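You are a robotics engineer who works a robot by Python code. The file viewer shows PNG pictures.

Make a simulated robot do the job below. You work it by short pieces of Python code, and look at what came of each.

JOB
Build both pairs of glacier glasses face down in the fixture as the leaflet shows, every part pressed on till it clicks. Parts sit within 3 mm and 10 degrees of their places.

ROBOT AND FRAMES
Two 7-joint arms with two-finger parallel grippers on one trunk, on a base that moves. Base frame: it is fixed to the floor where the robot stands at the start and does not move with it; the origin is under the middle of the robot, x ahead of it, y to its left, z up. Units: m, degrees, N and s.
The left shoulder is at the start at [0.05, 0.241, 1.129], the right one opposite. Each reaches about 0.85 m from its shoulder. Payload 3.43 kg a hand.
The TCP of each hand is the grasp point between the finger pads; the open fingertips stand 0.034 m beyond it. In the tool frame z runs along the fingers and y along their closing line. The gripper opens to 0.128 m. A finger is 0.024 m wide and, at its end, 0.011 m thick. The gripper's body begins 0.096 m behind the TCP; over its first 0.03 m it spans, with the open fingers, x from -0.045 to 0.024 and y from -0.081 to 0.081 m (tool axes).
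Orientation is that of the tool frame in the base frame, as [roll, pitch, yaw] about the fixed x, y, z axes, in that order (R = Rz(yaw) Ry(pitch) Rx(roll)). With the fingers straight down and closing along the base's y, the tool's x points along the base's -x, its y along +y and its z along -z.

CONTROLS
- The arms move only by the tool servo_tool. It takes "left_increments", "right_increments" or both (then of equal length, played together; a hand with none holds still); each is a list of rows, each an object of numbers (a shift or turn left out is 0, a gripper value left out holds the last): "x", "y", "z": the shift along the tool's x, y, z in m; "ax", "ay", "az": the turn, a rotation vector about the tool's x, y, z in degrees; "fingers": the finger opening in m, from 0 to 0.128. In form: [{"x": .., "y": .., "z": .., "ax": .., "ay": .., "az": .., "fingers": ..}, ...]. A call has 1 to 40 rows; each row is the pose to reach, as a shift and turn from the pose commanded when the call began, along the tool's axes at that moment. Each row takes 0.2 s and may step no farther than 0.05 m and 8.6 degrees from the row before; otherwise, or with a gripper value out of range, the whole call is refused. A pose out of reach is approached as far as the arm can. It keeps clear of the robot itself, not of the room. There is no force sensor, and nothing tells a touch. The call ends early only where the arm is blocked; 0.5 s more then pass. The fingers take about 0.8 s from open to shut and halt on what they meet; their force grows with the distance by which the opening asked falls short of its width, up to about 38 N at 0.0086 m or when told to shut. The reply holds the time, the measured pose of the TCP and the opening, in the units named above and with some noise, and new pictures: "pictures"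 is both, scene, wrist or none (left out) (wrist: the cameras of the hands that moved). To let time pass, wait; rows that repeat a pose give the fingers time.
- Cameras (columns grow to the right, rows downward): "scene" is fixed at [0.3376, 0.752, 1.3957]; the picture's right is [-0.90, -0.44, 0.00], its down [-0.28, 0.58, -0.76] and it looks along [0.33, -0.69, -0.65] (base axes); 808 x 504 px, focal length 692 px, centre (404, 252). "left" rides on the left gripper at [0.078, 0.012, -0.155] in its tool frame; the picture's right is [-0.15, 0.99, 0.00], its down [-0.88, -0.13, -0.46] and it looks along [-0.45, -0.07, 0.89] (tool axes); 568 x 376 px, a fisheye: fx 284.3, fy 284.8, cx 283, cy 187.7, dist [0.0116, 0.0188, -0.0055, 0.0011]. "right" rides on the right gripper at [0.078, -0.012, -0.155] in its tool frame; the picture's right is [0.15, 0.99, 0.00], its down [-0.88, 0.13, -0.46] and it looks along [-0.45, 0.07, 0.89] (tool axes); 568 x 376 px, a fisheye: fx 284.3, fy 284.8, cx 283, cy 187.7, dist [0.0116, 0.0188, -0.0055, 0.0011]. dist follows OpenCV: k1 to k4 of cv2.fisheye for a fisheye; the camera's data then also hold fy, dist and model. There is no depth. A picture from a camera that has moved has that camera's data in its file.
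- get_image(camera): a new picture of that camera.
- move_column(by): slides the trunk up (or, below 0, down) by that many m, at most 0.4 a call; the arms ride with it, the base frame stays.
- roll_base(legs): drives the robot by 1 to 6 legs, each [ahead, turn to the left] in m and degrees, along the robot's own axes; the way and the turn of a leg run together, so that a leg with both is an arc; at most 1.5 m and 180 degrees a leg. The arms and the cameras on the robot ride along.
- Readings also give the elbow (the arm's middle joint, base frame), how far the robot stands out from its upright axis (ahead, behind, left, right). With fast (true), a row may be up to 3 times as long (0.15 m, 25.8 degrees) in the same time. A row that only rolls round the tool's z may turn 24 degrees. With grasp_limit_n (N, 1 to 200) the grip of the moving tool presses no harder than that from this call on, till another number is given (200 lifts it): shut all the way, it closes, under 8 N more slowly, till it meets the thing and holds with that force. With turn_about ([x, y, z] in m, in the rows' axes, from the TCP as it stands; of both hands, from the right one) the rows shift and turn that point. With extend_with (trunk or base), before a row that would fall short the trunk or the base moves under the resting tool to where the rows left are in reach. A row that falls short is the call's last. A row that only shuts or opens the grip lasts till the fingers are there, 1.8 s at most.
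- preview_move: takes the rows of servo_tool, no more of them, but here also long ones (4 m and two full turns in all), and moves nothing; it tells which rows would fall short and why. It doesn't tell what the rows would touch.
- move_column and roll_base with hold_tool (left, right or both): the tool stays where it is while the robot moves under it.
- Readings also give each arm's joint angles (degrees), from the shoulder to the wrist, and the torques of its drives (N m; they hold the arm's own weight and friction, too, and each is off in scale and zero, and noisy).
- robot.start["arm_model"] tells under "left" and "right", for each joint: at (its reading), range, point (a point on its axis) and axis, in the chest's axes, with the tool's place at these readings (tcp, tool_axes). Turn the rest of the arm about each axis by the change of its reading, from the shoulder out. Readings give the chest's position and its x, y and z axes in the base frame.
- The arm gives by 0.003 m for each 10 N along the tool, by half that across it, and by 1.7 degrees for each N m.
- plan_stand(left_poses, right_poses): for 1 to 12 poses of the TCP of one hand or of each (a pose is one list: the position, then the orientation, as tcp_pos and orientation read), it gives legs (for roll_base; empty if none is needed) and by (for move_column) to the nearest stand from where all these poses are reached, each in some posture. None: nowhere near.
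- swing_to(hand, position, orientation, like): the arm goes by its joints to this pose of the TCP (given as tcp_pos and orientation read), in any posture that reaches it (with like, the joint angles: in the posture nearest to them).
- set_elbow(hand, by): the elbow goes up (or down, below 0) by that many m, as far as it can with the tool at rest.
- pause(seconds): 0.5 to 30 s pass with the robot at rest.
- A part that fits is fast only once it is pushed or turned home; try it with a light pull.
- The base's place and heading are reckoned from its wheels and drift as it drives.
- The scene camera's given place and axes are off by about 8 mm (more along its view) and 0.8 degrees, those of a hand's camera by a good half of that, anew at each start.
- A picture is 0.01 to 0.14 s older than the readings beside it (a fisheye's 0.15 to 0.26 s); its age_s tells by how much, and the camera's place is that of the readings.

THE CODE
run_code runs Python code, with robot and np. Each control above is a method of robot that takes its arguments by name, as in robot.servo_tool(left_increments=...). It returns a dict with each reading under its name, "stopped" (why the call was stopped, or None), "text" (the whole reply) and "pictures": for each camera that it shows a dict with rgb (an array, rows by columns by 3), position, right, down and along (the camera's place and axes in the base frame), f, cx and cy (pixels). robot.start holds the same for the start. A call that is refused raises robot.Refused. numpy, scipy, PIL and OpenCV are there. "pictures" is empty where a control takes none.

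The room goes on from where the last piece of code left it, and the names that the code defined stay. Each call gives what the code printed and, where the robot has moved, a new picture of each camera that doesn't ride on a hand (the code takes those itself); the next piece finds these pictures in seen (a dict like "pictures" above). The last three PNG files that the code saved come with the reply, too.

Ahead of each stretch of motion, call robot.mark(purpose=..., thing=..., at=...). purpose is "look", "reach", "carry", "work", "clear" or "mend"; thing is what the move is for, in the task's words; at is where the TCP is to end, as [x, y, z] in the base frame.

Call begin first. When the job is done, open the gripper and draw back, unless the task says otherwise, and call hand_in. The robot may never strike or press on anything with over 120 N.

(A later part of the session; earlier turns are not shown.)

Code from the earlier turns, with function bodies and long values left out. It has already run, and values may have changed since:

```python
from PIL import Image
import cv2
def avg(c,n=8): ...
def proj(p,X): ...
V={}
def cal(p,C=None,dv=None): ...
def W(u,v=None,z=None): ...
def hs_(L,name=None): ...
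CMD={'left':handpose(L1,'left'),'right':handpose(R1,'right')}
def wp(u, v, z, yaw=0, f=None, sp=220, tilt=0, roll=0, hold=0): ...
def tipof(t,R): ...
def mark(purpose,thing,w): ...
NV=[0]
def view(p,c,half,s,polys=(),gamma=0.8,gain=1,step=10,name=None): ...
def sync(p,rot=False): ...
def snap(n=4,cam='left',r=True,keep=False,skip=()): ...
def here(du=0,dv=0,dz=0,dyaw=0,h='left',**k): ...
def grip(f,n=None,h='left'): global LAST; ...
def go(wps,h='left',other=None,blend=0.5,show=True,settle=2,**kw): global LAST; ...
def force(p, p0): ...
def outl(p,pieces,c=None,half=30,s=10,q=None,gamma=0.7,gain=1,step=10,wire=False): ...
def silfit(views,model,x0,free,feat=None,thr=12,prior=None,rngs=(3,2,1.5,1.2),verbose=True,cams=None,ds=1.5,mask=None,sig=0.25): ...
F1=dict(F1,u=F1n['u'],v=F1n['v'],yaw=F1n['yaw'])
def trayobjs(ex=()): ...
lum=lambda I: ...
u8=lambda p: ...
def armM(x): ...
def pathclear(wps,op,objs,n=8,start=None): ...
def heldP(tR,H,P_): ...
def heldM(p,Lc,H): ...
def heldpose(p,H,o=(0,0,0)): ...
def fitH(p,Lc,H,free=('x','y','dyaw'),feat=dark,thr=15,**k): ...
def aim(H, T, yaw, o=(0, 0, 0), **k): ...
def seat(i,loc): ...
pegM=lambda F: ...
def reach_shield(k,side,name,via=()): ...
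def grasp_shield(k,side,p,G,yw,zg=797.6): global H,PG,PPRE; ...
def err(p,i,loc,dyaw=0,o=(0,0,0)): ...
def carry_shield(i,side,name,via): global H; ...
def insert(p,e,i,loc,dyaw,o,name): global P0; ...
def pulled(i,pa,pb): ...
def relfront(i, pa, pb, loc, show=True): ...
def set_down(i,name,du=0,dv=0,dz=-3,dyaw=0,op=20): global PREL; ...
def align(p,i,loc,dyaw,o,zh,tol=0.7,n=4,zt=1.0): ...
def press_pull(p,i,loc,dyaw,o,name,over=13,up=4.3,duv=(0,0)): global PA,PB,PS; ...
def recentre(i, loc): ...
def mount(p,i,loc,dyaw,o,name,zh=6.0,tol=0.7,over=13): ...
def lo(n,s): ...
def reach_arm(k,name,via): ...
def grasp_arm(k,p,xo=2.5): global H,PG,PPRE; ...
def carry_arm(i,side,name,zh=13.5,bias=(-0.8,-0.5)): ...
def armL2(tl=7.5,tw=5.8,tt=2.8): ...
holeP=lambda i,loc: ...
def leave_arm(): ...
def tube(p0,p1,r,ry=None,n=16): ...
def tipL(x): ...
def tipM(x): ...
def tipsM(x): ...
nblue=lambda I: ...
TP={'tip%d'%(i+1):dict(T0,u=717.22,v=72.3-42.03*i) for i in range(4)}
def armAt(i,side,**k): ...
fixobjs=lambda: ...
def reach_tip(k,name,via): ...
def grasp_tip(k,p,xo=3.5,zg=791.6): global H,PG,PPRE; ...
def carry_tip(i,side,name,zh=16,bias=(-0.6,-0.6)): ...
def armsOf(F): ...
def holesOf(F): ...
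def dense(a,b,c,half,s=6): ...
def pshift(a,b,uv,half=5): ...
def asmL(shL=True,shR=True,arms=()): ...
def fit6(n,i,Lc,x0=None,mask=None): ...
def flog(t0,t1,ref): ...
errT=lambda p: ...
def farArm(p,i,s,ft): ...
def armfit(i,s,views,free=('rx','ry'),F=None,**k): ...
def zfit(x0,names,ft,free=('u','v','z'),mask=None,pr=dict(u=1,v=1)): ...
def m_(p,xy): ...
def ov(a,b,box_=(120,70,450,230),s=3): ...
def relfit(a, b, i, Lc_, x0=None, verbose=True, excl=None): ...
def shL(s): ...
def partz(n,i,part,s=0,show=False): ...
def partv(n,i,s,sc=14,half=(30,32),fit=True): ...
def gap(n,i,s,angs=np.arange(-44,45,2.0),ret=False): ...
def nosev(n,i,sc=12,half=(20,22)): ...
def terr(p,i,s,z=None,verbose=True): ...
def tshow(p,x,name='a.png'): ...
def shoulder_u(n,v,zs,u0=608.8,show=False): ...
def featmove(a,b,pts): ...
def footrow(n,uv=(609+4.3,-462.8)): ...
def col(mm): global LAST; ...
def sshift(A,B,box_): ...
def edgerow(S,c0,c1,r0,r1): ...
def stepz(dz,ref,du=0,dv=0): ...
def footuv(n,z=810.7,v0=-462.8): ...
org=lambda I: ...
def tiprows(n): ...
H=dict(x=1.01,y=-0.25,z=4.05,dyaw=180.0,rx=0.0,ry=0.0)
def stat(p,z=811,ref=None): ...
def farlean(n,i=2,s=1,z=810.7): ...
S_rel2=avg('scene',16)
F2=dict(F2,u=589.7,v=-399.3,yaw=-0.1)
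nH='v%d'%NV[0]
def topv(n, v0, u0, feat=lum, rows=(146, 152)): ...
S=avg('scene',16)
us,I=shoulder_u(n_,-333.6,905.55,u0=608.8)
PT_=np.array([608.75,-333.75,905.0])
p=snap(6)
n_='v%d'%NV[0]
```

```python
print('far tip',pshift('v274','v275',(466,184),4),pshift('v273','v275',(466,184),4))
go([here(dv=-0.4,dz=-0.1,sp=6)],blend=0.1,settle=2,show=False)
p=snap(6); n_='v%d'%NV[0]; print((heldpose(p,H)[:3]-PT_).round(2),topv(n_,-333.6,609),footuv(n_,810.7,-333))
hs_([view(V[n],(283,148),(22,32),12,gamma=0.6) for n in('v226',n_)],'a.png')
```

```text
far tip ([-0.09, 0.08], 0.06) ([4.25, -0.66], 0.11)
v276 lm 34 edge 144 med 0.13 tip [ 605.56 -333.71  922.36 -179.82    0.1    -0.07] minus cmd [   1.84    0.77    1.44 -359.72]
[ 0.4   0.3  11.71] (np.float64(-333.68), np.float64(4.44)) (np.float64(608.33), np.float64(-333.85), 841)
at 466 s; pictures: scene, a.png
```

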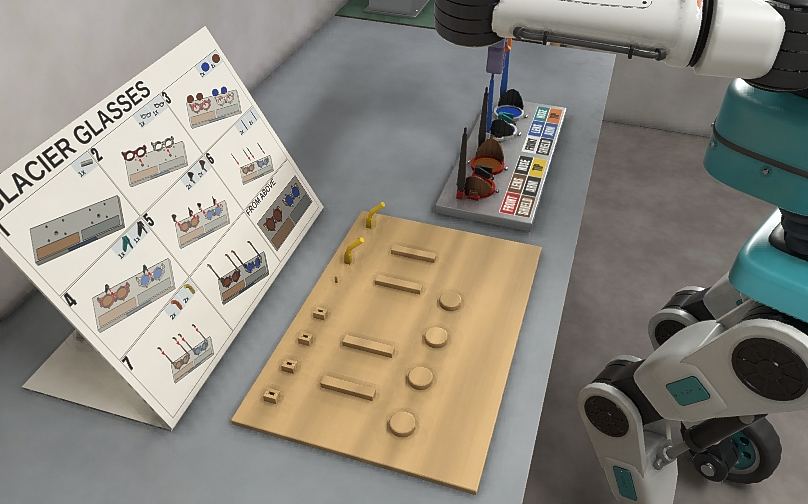

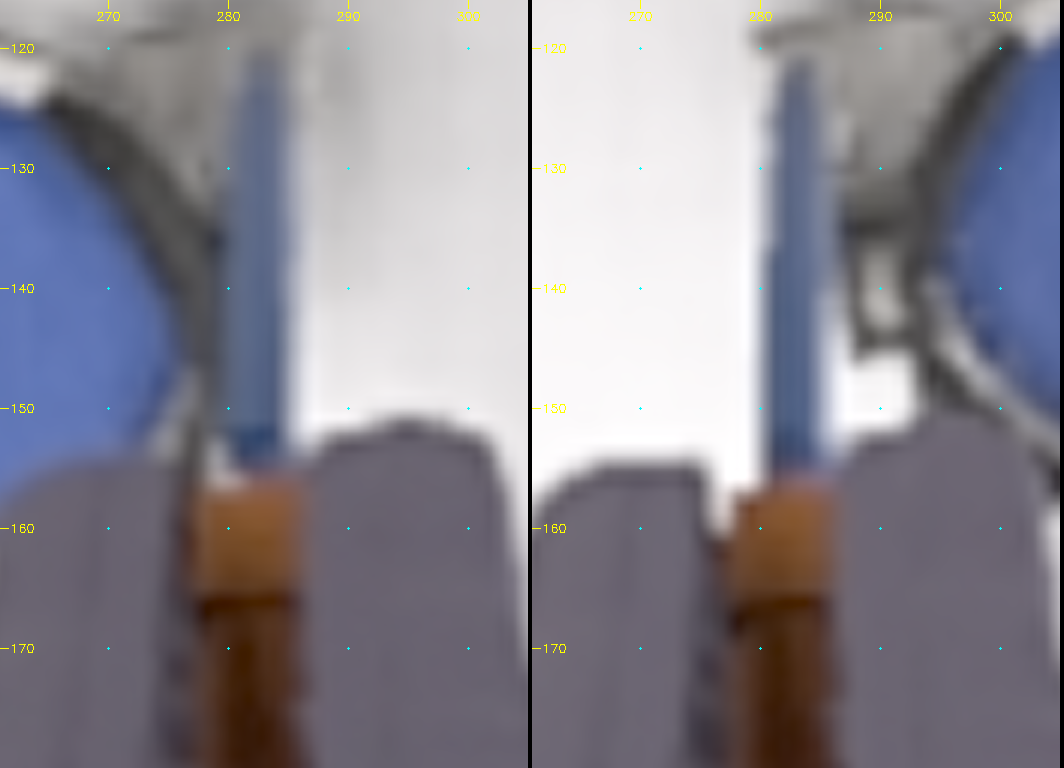

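```python
P0=p; n0=n_; S_ref=avg('scene',16)
SBL=dict(shield=(508,86,526,101),nearsh=(490,117,514,128),farmid=(501,72,512,88),nose=(496,111,514,122))
def statL(p,z=810.7,i=2,s=1,far=(466,184),v0=-333):
    n_=[k for k in V if V[k] is p][0]; f_=footuv(n_,z,v0); t_=heldpose(p,H); S=avg('scene',10)
    print('   d',(t_[:3]-PT_).round(2),'foot',np.round(f_[:2],2),'top-foot',(t_[:2]-f_[:2]-[0,0.3]).round(2),'F',force(p,P0),{k:sshift(S_ref,S,b)[0] for k,b in SBL.items()})
    relfit(n0,n_,i,asmL(arms=(-s,))); return S
mark("work","orange tip (white front, left): press on",here(dz=-12))
go([here(du=-0.15,dv=0.0,dz=-2.8,sp=8),here(du=-0.35,dv=0.7,dz=-6.0,sp=8)],blend=0.1,settle=2,show=False)
p=snap(6); S=statL(p)
hs_([view(V[n],(283,148),(22,32),12,gamma=0.6) for n in(n0,'v%d'%NV[0])],'a.png')
```

```text
v277 lm 34 edge 142 med 0.13 tip [ 604.8  -333.6   916.56 -179.8    -0.     -0.14] minus cmd [   1.43    0.18    1.64 -359.7 ]
   d [-0.35  0.4   5.92] foot [ 608.72 -333.67] top-foot [-0.32  0.02] F [ 0.6 -1.5 -4.5] {'shield': [0.04, -0.29], 'nearsh': [0.1, -0.05], 'farmid': [-0.22, 0.63], 'nose': [0.04, -0.13]}
v276 v277 hand [-0.76  0.11 -5.8 ] rot [ 0.02 -0.1  -0.06] | front duv [0.15 0.01] yaw -0.04 rx -0.37 ry 0.23 lift L,mid,R [np.float64(0.06), np.float64(0.46), np.float64(0.87)] n 396 at 589.1 -399.8 0.9
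at 467 s; pictures: scene, a.png
```

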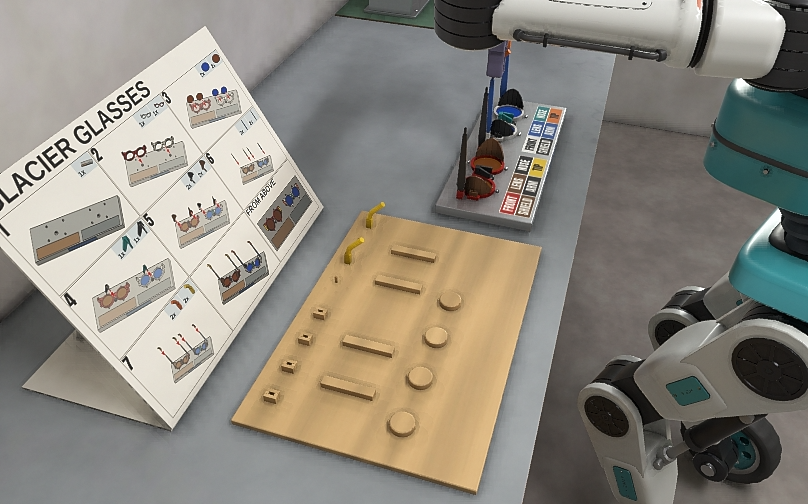

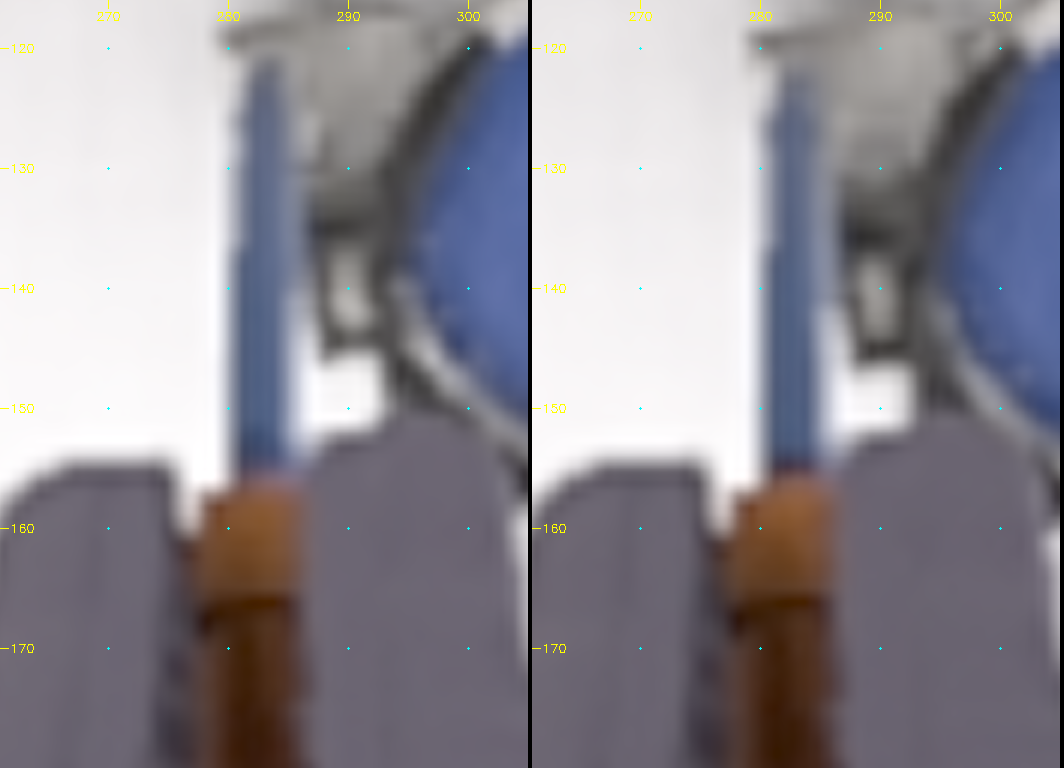

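```python
go([here(du=0.3,dv=1.0,dz=-1.5,sp=6),here(du=0.45,dv=1.5,dz=-5.5,sp=8)],blend=0.1,settle=2,show=False)
p=snap(6); S=statL(p)
```

```text
v278 lm 33 edge 144 med 0.13 tip [ 605.07 -332.14  914.68 -179.8    -0.2    -0.26] minus cmd [   1.25    0.14    5.27 -359.7 ]
   d [-0.06  1.85  4.05] foot [ 608.28 -333.36] top-foot [0.41 1.16] F [-1.   0.6 -8.3] {'shield': [0.05, -0.54], 'nearsh': [0.16, -0.06], 'farmid': [-0.25, 0.31], 'nose': [0.07, -0.24]}
v276 v278 hand [-0.49  1.57 -7.67] rot [ 0.02 -0.3  -0.19] | front duv [0.23 0.16] yaw -0.01 rx -0.72 ry 0.14 lift L,mid,R [np.float64(0.33), np.float64(1.11), np.float64(1.89)] n 396 at 589.1 -399.8 0.9
at 469 s; pictures: scene
```

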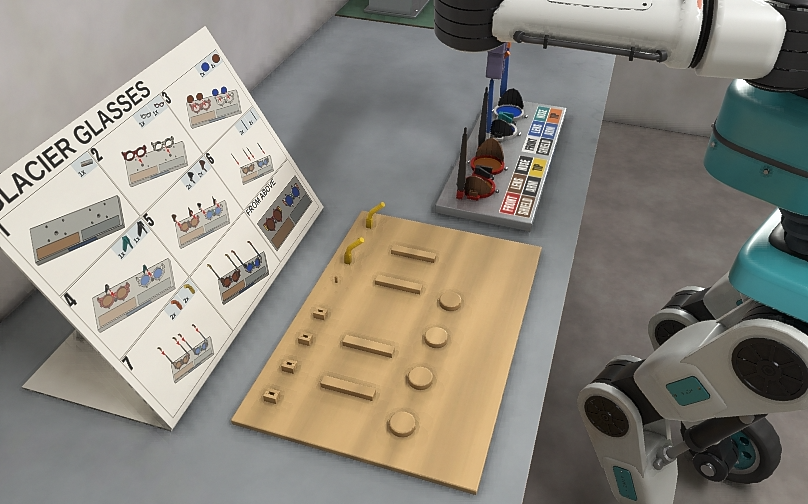

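```python
go([here(du=0.1,dv=0.3,dz=-4.8,sp=8)],blend=0.1,settle=3,show=False)
p=snap(6); S=statL(p); print(tiprows('v%d'%NV[0]))
```

```text
v279 lm 32 edge 147 med 0.14 tip [ 605.15 -332.25  910.35 -179.78   -0.18   -0.28] minus cmd [   1.23   -0.27    5.74 -359.68]
   d [ 0.02  1.74 -0.27] foot [ 608.29 -333.46] top-foot [0.48 1.15] F [ -0.3  -1.1 -12.3] {'shield': [0.04, -0.62], 'nearsh': [0.18, -0.04], 'farmid': [-0.2, -0.04], 'nose': [0.09, -0.24]}
v276 v279 hand [ -0.41   1.46 -12.  ] rot [ 0.04 -0.28 -0.21] | front duv [0.25 0.18] yaw 0.02 rx -0.74 ry 0.19 lift L,mid,R [np.float64(0.42), np.float64(1.22), np.float64(2.01)] n 396 at 589.1 -399.8 0.9
(np.float64(155.81), np.float64(221.15))
at 470 s; pictures: scene
```

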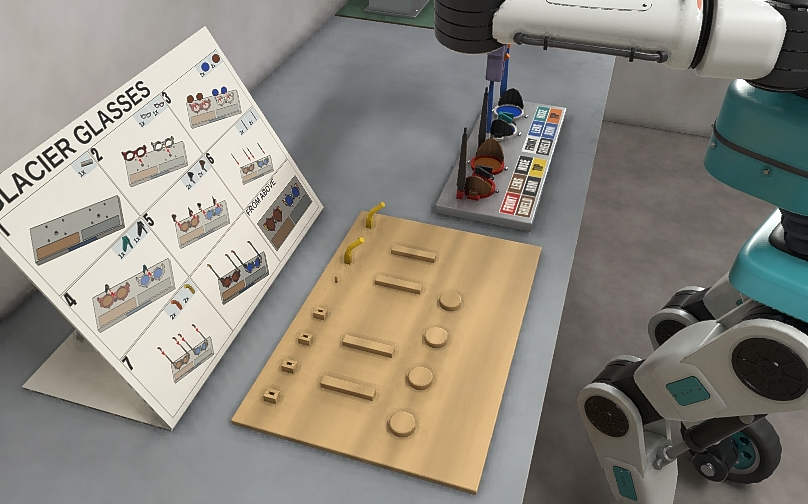

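```python
go([here(dv=0.25,dz=-2.7,sp=8)],blend=0.1,settle=3,show=False)
p=snap(6); S=statL(p); print(tiprows('v%d'%NV[0]))
```

```text
v280 lm 32 edge 147 med 0.15 tip [ 605.22 -331.9   910.15 -179.78   -0.28   -0.37] minus cmd [   1.3    -0.18    8.24 -359.68]
   d [ 0.1   2.08 -0.47] foot [ 608.38 -333.34] top-foot [0.47 1.37] F [  0.   -0.6 -16.5] {'shield': [0.02, -0.8], 'nearsh': [0.1, -0.13], 'farmid': [-0.25, -0.42], 'nose': [0.17, -0.3]}
v276 v280 hand [ -0.34   1.8  -12.2 ] rot [ 0.03 -0.38 -0.3 ] | front duv [0.17 0.18] yaw -0.02 rx -0.74 ry 0.21 lift L,mid,R [np.float64(0.46), np.float64(1.26), np.float64(2.05)] n 396 at 589.1 -399.8 0.9
(np.float64(155.84), np.float64(221.07))
at 471 s; pictures: scene
```

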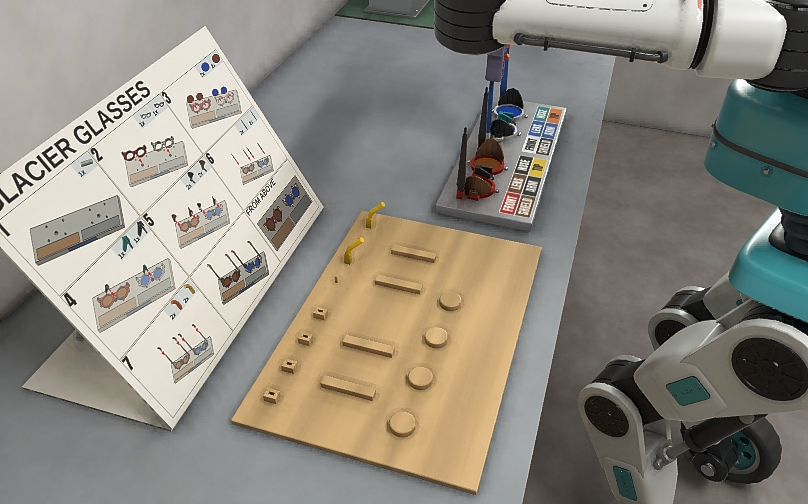

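```python
mark("work","orange tip (white front, left): light pull",here(dz=10))
go([here(dv=-0.3,dz=5.0,sp=12),here(dv=-1.2,du=0.2,dz=9.3,sp=7)],blend=0.1,settle=2,show=False)
p=snap(8); S=statL(p)
```

```text
v281 lm 32 edge 146 med 0.13 tip [ 605.03 -333.52  911.3  -179.83    0.1    -0.05] minus cmd [   0.91   -0.59    0.09 -359.73]
   d [-0.13  0.49  0.65] foot [ 608.79 -333.54] top-foot [-0.17 -0.02] F [0.2 0.2 0.3] {'shield': [0.1, 0.02], 'nearsh': [-0.13, -0.08], 'farmid': [0.01, 0.91], 'nose': [0.02, -0.05]}
v276 v281 hand [ -0.52   0.19 -11.05] rot [-0.01  0.    0.02] | front duv [0.07 0.27] yaw -0.22 rx 0.22 ry -0.27 lift L,mid,R [np.float64(0.6), np.float64(0.37), np.float64(0.13)] n 396 at 589.1 -399.8 0.9
at 473 s; pictures: scene
```

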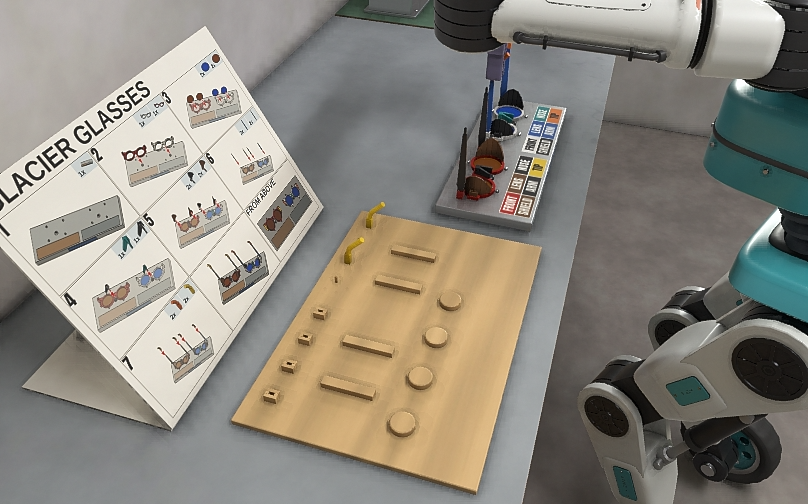

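```python
S_b=S; nB='v%d'%NV[0]
go([here(dz=0.8,dv=0.2,sp=3)],blend=0.1,settle=2,show=False)
p=snap(8); S=statL(p,811.5); relfit(nB,'v%d'%NV[0],2,asmL(arms=(-1,)))
print({k:pshift(nB,'v%d'%NV[0],uv,4)[0] for k,uv in dict(hinge=(281,121),slot=(289,144),nose=(344,132),farsh=(398,143),fartip=(444,143),farend=(466,185)).items()})
hs_([cv2.resize(u8(q)[60:150,478:530],None,fx=10,fy=10,interpolation=cv2.INTER_CUBIC) for q in(S_ref,S_b,S)],'a.png')
```

```text
v282 lm 33 edge 145 med 0.14 tip [ 605.02 -332.68  912.62 -179.81    0.12   -0.06] minus cmd [   0.9     0.05    0.61 -359.71]
   d [-0.14  1.33  1.97] foot [ 608.54 -332.17] top-foot [ 0.07 -0.55] F [ 1.3 -2.  -1. ] {'shield': [0.0, 0.44], 'nearsh': [-0.41, 0.01], 'farmid': [-0.04, 1.35], 'nose': [-0.22, 0.1]}
v276 v282 hand [-0.54  1.03 -9.73] rot [0.01 0.02 0.01] | front duv [0.27 2.13] yaw -0.57 rx 0.81 ry -0.36 lift L,mid,R [np.float64(1.52), np.float64(0.64), np.float64(-0.24)] n 396 at 589.1 -399.8 0.9
v281 v282 hand [-0.01  0.84  1.32] rot [ 0.02  0.02 -0.01] | front duv [0.08 1.86] yaw -0.26 rx 0.73 ry -0.15 lift L,mid,R [np.float64(1.01), np.float64(0.23), np.float64(-0.55)] n 413 at 588.9 -399.6 0.7
{'hinge': [-1.04, 0.03], 'slot': [-1.11, -0.33], 'nose': [-1.4, -0.37], 'farsh': [-1.36, -0.28], 'fartip': [-0.95, -0.23], 'farend': [-0.19, 1.28]}
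at 474 s; pictures: scene, a.png
```

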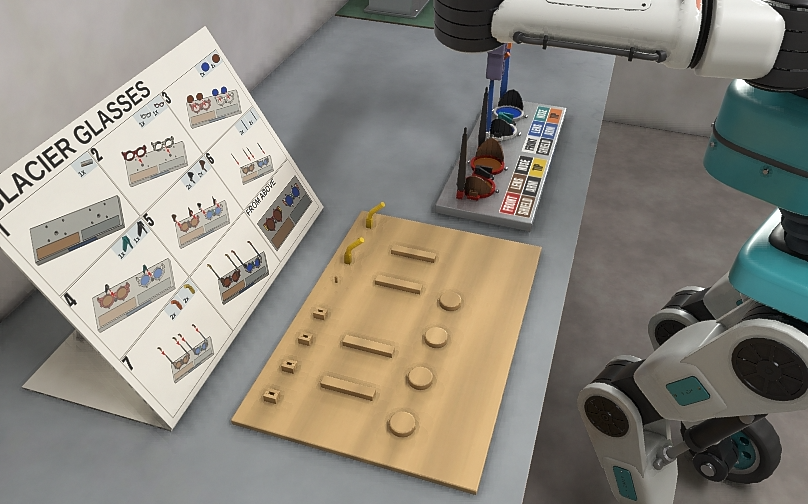

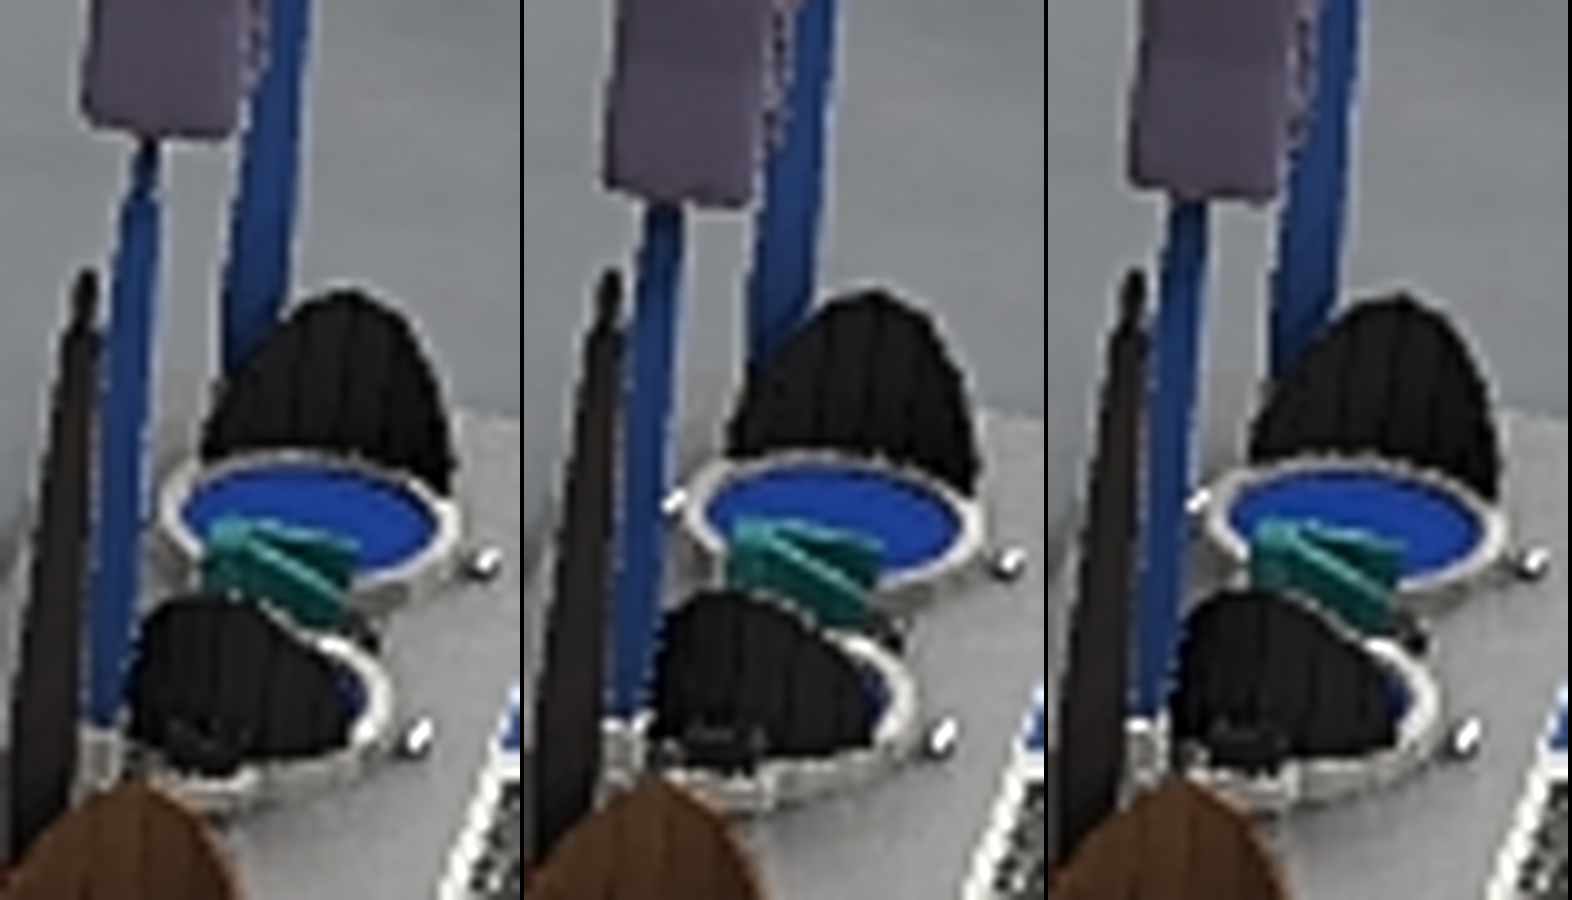

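```python
mark("work","orange tip (white front, left): set the front back down",here(dz=-1.5))
nB='v%d'%NV[0]
go([here(dz=-1.5,dv=0.7,du=0.2,sp=4)],blend=0.1,settle=2,show=False)
p=snap(8); S=statL(p,811.0); relfit(nB,'v%d'%NV[0],2,asmL(arms=(-1,)))
```

```text
v283 lm 33 edge 145 med 0.15 tip [ 605.82 -332.3   911.56 -179.81    0.13   -0.06] minus cmd [   1.5    -0.28    1.04 -359.71]
   d [0.65 1.7  0.91] foot [ 608.81 -332.08] top-foot [ 0.59 -0.27] F [-0.4  1.7  0.2] {'shield': [-0.05, 0.49], 'nearsh': [-0.58, 0.15], 'farmid': [-0.15, 1.25], 'nose': [-0.29, 0.26]}
v276 v283 hand [  0.26   1.4  -10.8 ] rot [0.01 0.03 0.01] | front duv [0.11 2.13] yaw -0.45 rx 0.30 ry 0.08 lift L,mid,R [np.float64(0.89), np.float64(0.57), np.float64(0.25)] n 396 at 589.1 -399.8 0.9
v282 v283 hand [ 0.8   0.38 -1.06] rot [-0.    0.01 -0.  ] | front duv [-0.11  0.04] yaw 0.03 rx -0.36 ry 0.39 lift L,mid,R [np.float64(-0.51), np.float64(-0.12), np.float64(0.28)] n 403 at 588.8 -397.9 0.9
at 475 s; pictures: scene
```

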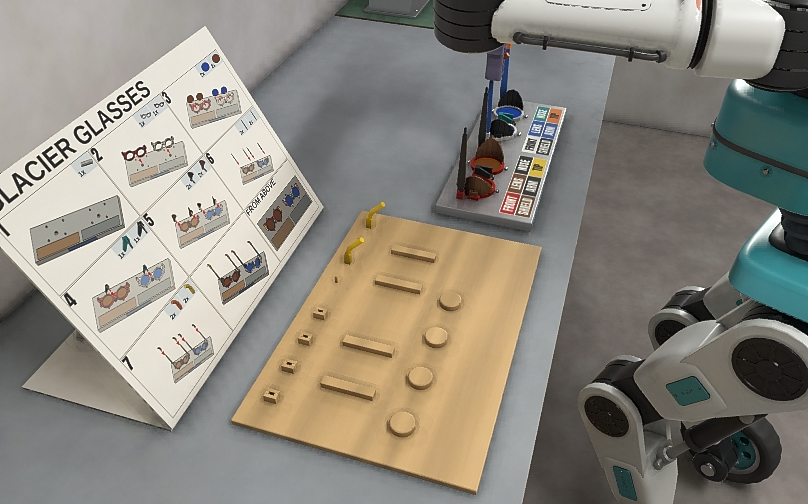

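```python
S_b=avg('scene',16); nB='v%d'%NV[0]
mark("clear","orange tip (white front, left)",here())
grip(18,200); PREL=p=snap(12); nR='v%d'%NV[0]; S_rel3=avg('scene',16)
print({k:sshift(S_b,S_rel3,b)[0] for k,b in SBL.items()}); print('vs ref',{k:sshift(S_ref,S_rel3,b)[0] for k,b in SBL.items()})
relfit(nB,nR,2,asmL(arms=(-1,))); relfit(n0,nR,2,asmL(arms=(-1,))); print(footuv(nR,810.7,-333),tiprows(nB),tiprows(nR))
print({k:pshift(nB,nR,uv,4)[0] for k,uv in dict(hinge=(281,121),nose=(343,132),farsh=(397,143),fartip=(443,143),farend=(466,186)).items()})
Image.fromarray(cv2.resize(u8(p)[80:260,200:500],None,fx=6,fy=6,interpolation=cv2.INTER_CUBIC)).save('a.png')
```

```text
t 475.8 w 0.0183 
v284 lm 28 edge 147 med 0.14 tip [ 605.29 -332.48  911.6  -179.84    0.14   -0.06] minus cmd [   0.97   -0.45    1.08 -359.74]
{'shield': [0.06, 0.02], 'nearsh': [0.23, 0.34], 'farmid': [0.25, -1.62], 'nose': [0.04, 0.23]}
vs ref {'shield': [0.01, 0.52], 'nearsh': [-0.4, 0.46], 'farmid': [-0.08, 1.56], 'nose': [-0.26, 0.47]}
v283 v284 hand [-0.52 -0.18  0.04] rot [-0.03  0.01 -0.  ] | front duv [-0.17 -0.14] yaw 0.12 rx -0.18 ry -0.19 lift L,mid,R [np.float64(-0.24), np.float64(-0.05), np.float64(0.14)] n 390 at 588.8 -397.9 0.9
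v276 v284 hand [ -0.27   1.22 -10.76] rot [-0.03  0.04  0.01] | front duv [-0.15  1.94] yaw -0.32 rx -0.04 ry 0.03 lift L,mid,R [np.float64(0.12), np.float64(0.16), np.float64(0.2)] n 396 at 589.1 -399.8 0.9
(np.float64(608.73), np.float64(-332.02), 833) (np.float64(155.74), np.float64(221.37)) (np.float64(155.58), np.float64(219.33))
{'hinge': [-0.08, -0.3], 'nose': [-0.16, -0.35], 'farsh': [-0.02, -0.52], 'fartip': [-0.7, -0.42], 'farend': [-1.17, -0.43]}
at 476 s; pictures: scene, a.png
```

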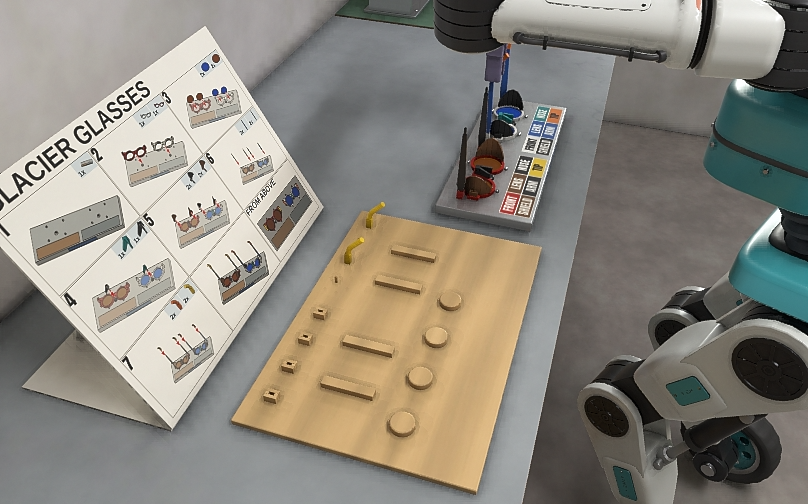

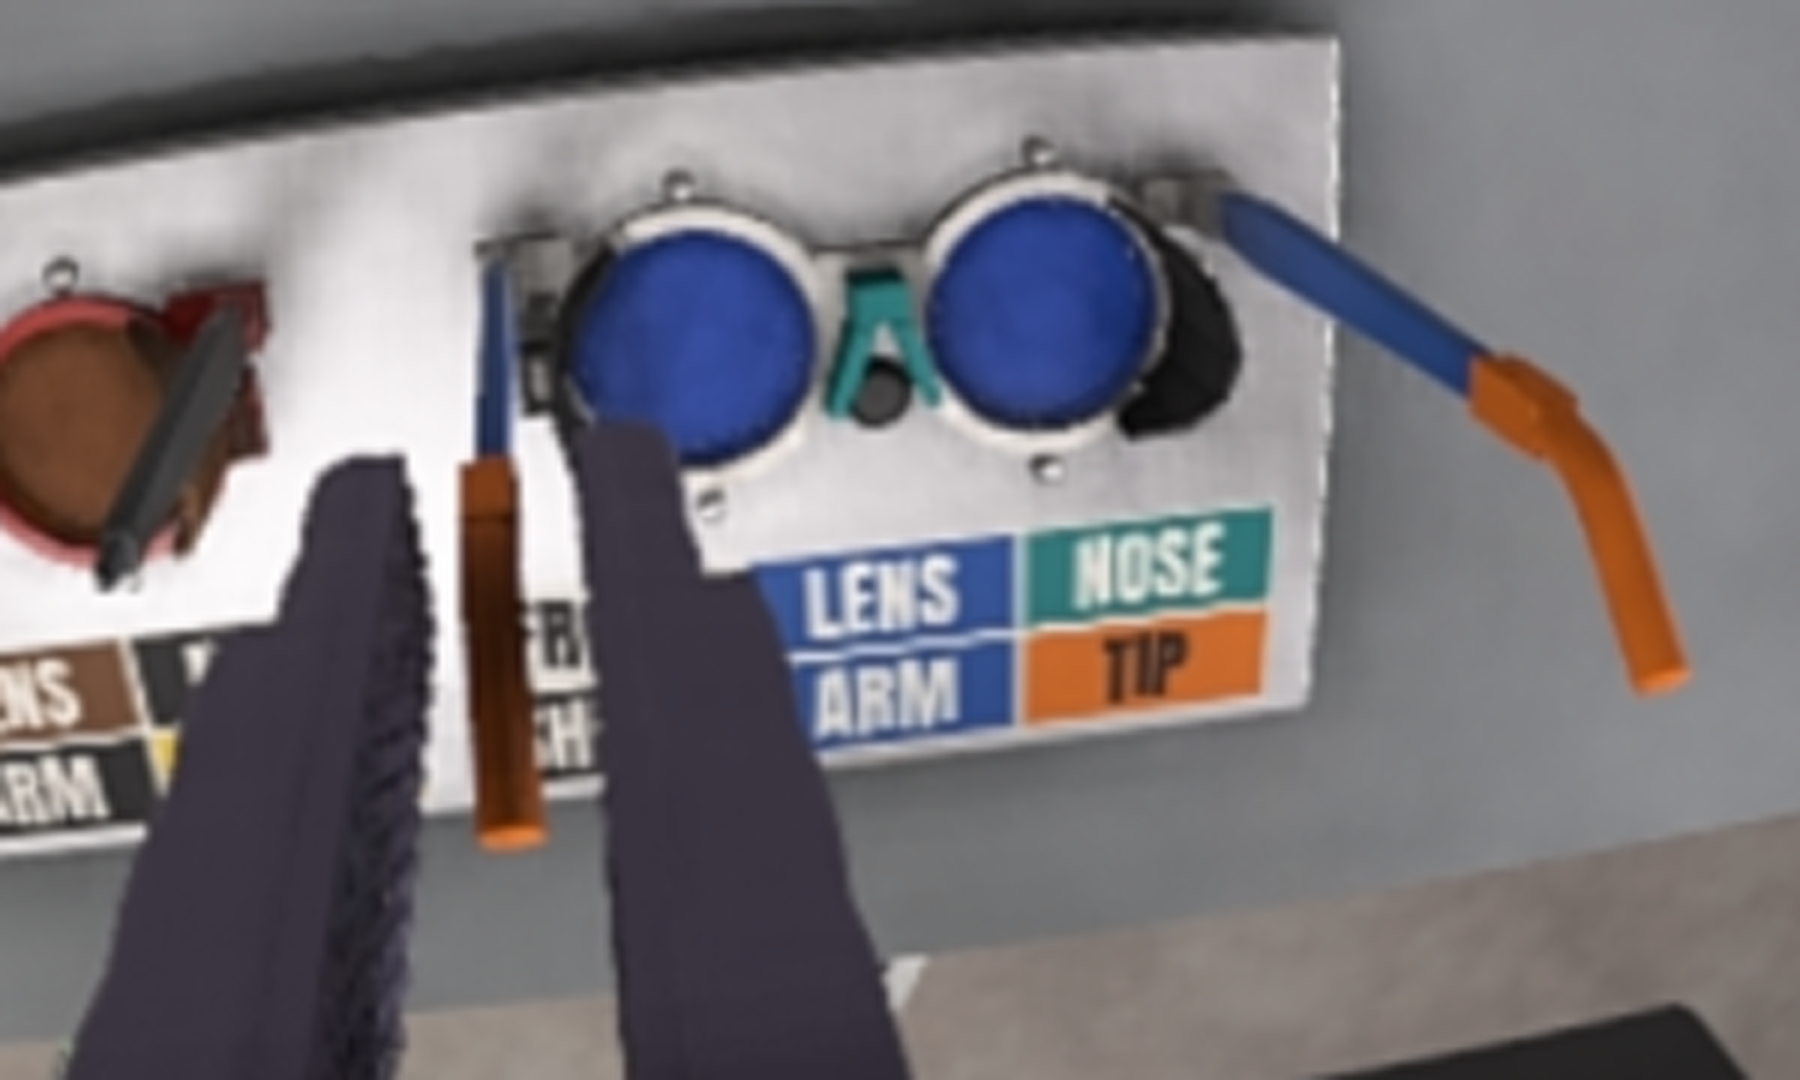

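```python
sync(PREL); c=tipof(*CMD['left']); print(c.round(1)); F2=dict(F2,u=589.5,v=-397.5,yaw=-0.3)
via=[wp(c[0]+33,c[1],c[2]+2,-180,sp=90),wp(672,-275,903,-180,sp=200),wp(708,-95,862,-180,sp=240)]
objs=dict(fixobjs(),**trayobjs(('tip4',)))
print(pathclear([wp(*c[:4])]+via+[wp(714,-53.8,846,-180),wp(714,-53.8,803,-180)],18,objs,n=20))
p=reach_tip('tip4','yellow tip (for the red front, right)',via)
Image.fromarray(outl(p,tipM(TP['tip4']),c=(285,185),half=(60,60),s=7,gamma=0.6)).save('a.png')
```

```text
[ 605.3 -332.5  911.6  179.9   -0.    -0. ]
{'A2+1': 7.1}
t 479.3 rows 17 cmd [ 714.2  -53.8  803.  -180. ] read [ 713.   -51.9  802.9 -179.9] w 0.0183 q [78, 72, -84, 95, 86, -84, -131] chest 1.1286
v285 lm 5 edge 206 med 0.17 tip [ 713.88  -53.52  801.67 -179.9     0.07    0.06] minus cmd [-0.34  0.27 -1.33  0.1 ]
u=717.19(0.11) v=-53.71(0.06) yaw=0.34(0.31) n [146] med 0.21
[ 3.36  0.3  16.17]
at 479 s; pictures: scene, a.png
```

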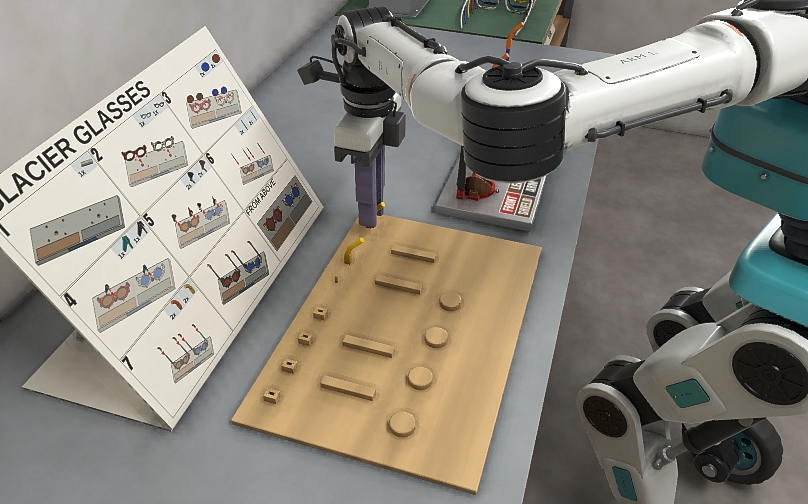

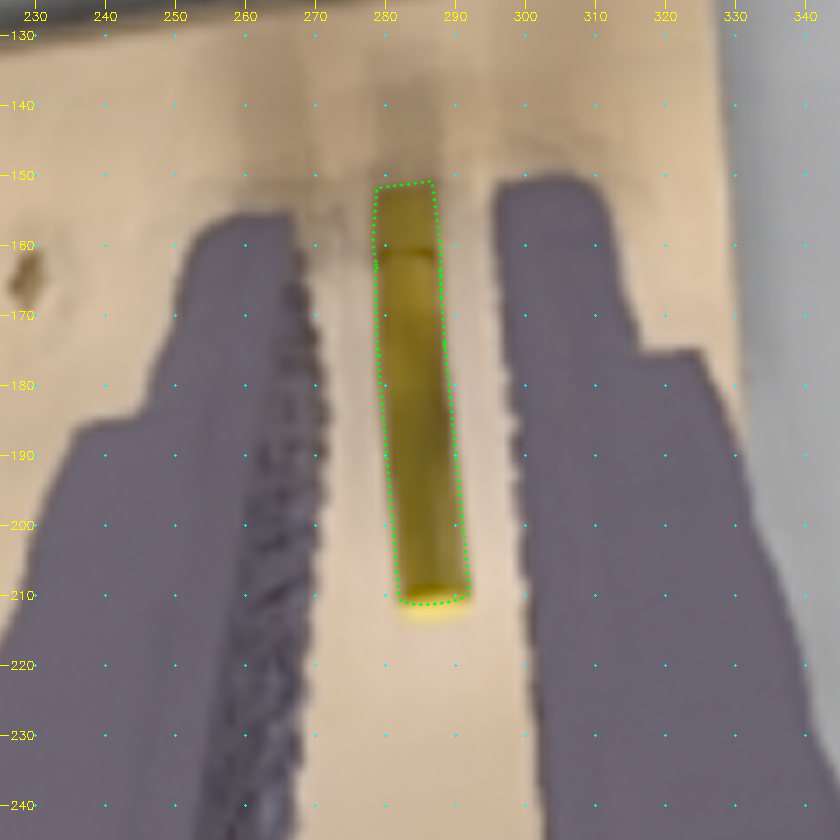

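```python
grasp_tip('tip4',p); nT='v%d'%NV[0]; print(H)
H['y']=-0.25; F1=dict(F1,u=588.8,v=-218.0,yaw=-0.4)
p,loc=carry_tip(1,-1,'yellow tip (red front, right)',zh=14.0,bias=(-1.0,0.0))
nH='v%d'%NV[0]; e,x=terr(p,1,-1); print(e.round(2),tiprows(nH),heldpose(p,H).round(2),topv(nH,-284.2,607.5)); tshow(p,x,'b.png')
us,I=shoulder_u(nH,-284.2,905.3,u0=607.5); print(' '.join('%.1f:%d/%d'%(a,b[0],b[2]) for a,b in zip(us[::4],I[::4])))
Image.fromarray(cv2.resize(u8(p),None,fx=3,fy=3,interpolation=cv2.INTER_CUBIC)).save('c.png')
```

```text
v286 lm 6 edge 196 med 0.21 tip [ 713.78  -54.31  791.85 -179.9     0.04    0.06] minus cmd [ 0.01 -0.63  0.25  0.1 ]
[ 3.44 -0.51  6.35]
t 481.8 w 0.0063 
v287 lm 6 edge 145 med 0.15 tip [ 713.82  -54.1   791.87 -179.87    0.01    0.07] minus cmd [ 0.05 -0.42  0.27  0.13]
in hand [ 3.4  -0.3   6.37]
[717.22 -54.09 785.5    0.13   0.07   0.01]
{'x': np.float64(3.4023505480242613), 'y': 0.0, 'z': np.float64(6.3727788476267255), 'dyaw': 180.0, 'rx': 0.0, 'ry': 0.0}
t 485.5 rows 18 cmd [ 602.9 -284.4  925.6  179.6] read [ 600.3 -284.3  926.7  179.8] w 0.0063 q [90, 41, -78, 104, 93, -101, -91] chest 1.1318
v288 lm 28 edge 120 med 0.21 tip [ 603.3  -284.43  925.88  179.58   -0.23   -0.14] minus cmd [ 0.37 -0.08  0.24 -0.02]
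u=588.64(0.08) v=-218.15(0.15) yaw=-0.40(0.11) n [129] med 0.21
[-0.44  0.06 14.25 -0.02 -0.14 -0.23]
u=608.63(0.38) v=-284.66(0.16) rx=0.22(0.14) n [51] med 0.07
[-1.9   0.81 14.35] (np.float64(155.24), np.float64(220.0)) [ 606.73 -284.22  919.52   -0.42   -0.14   -0.23] (np.float64(-285.03), np.float64(4.28))
-3.0:102/38 -2.6:98/43 -2.2:83/41 -1.8:66/34 -1.4:50/30 -1.0:43/29 -0.6:38/30 -0.2:38/33 0.2:39/36 0.6:42/39 1.0:42/39 1.4:40/37 1.8:36/33 2.2:33/29 2.6:31/26 3.0:33/27 3.4:36/30 3.8:40/32 4.2:43/35 4.6:46/37 5.0:47/38 5.4:48/38 5.8:48/38 6.2:48/38 6.6:48/39
at 486 s; pictures: scene, a.png, b.png, c.png
```

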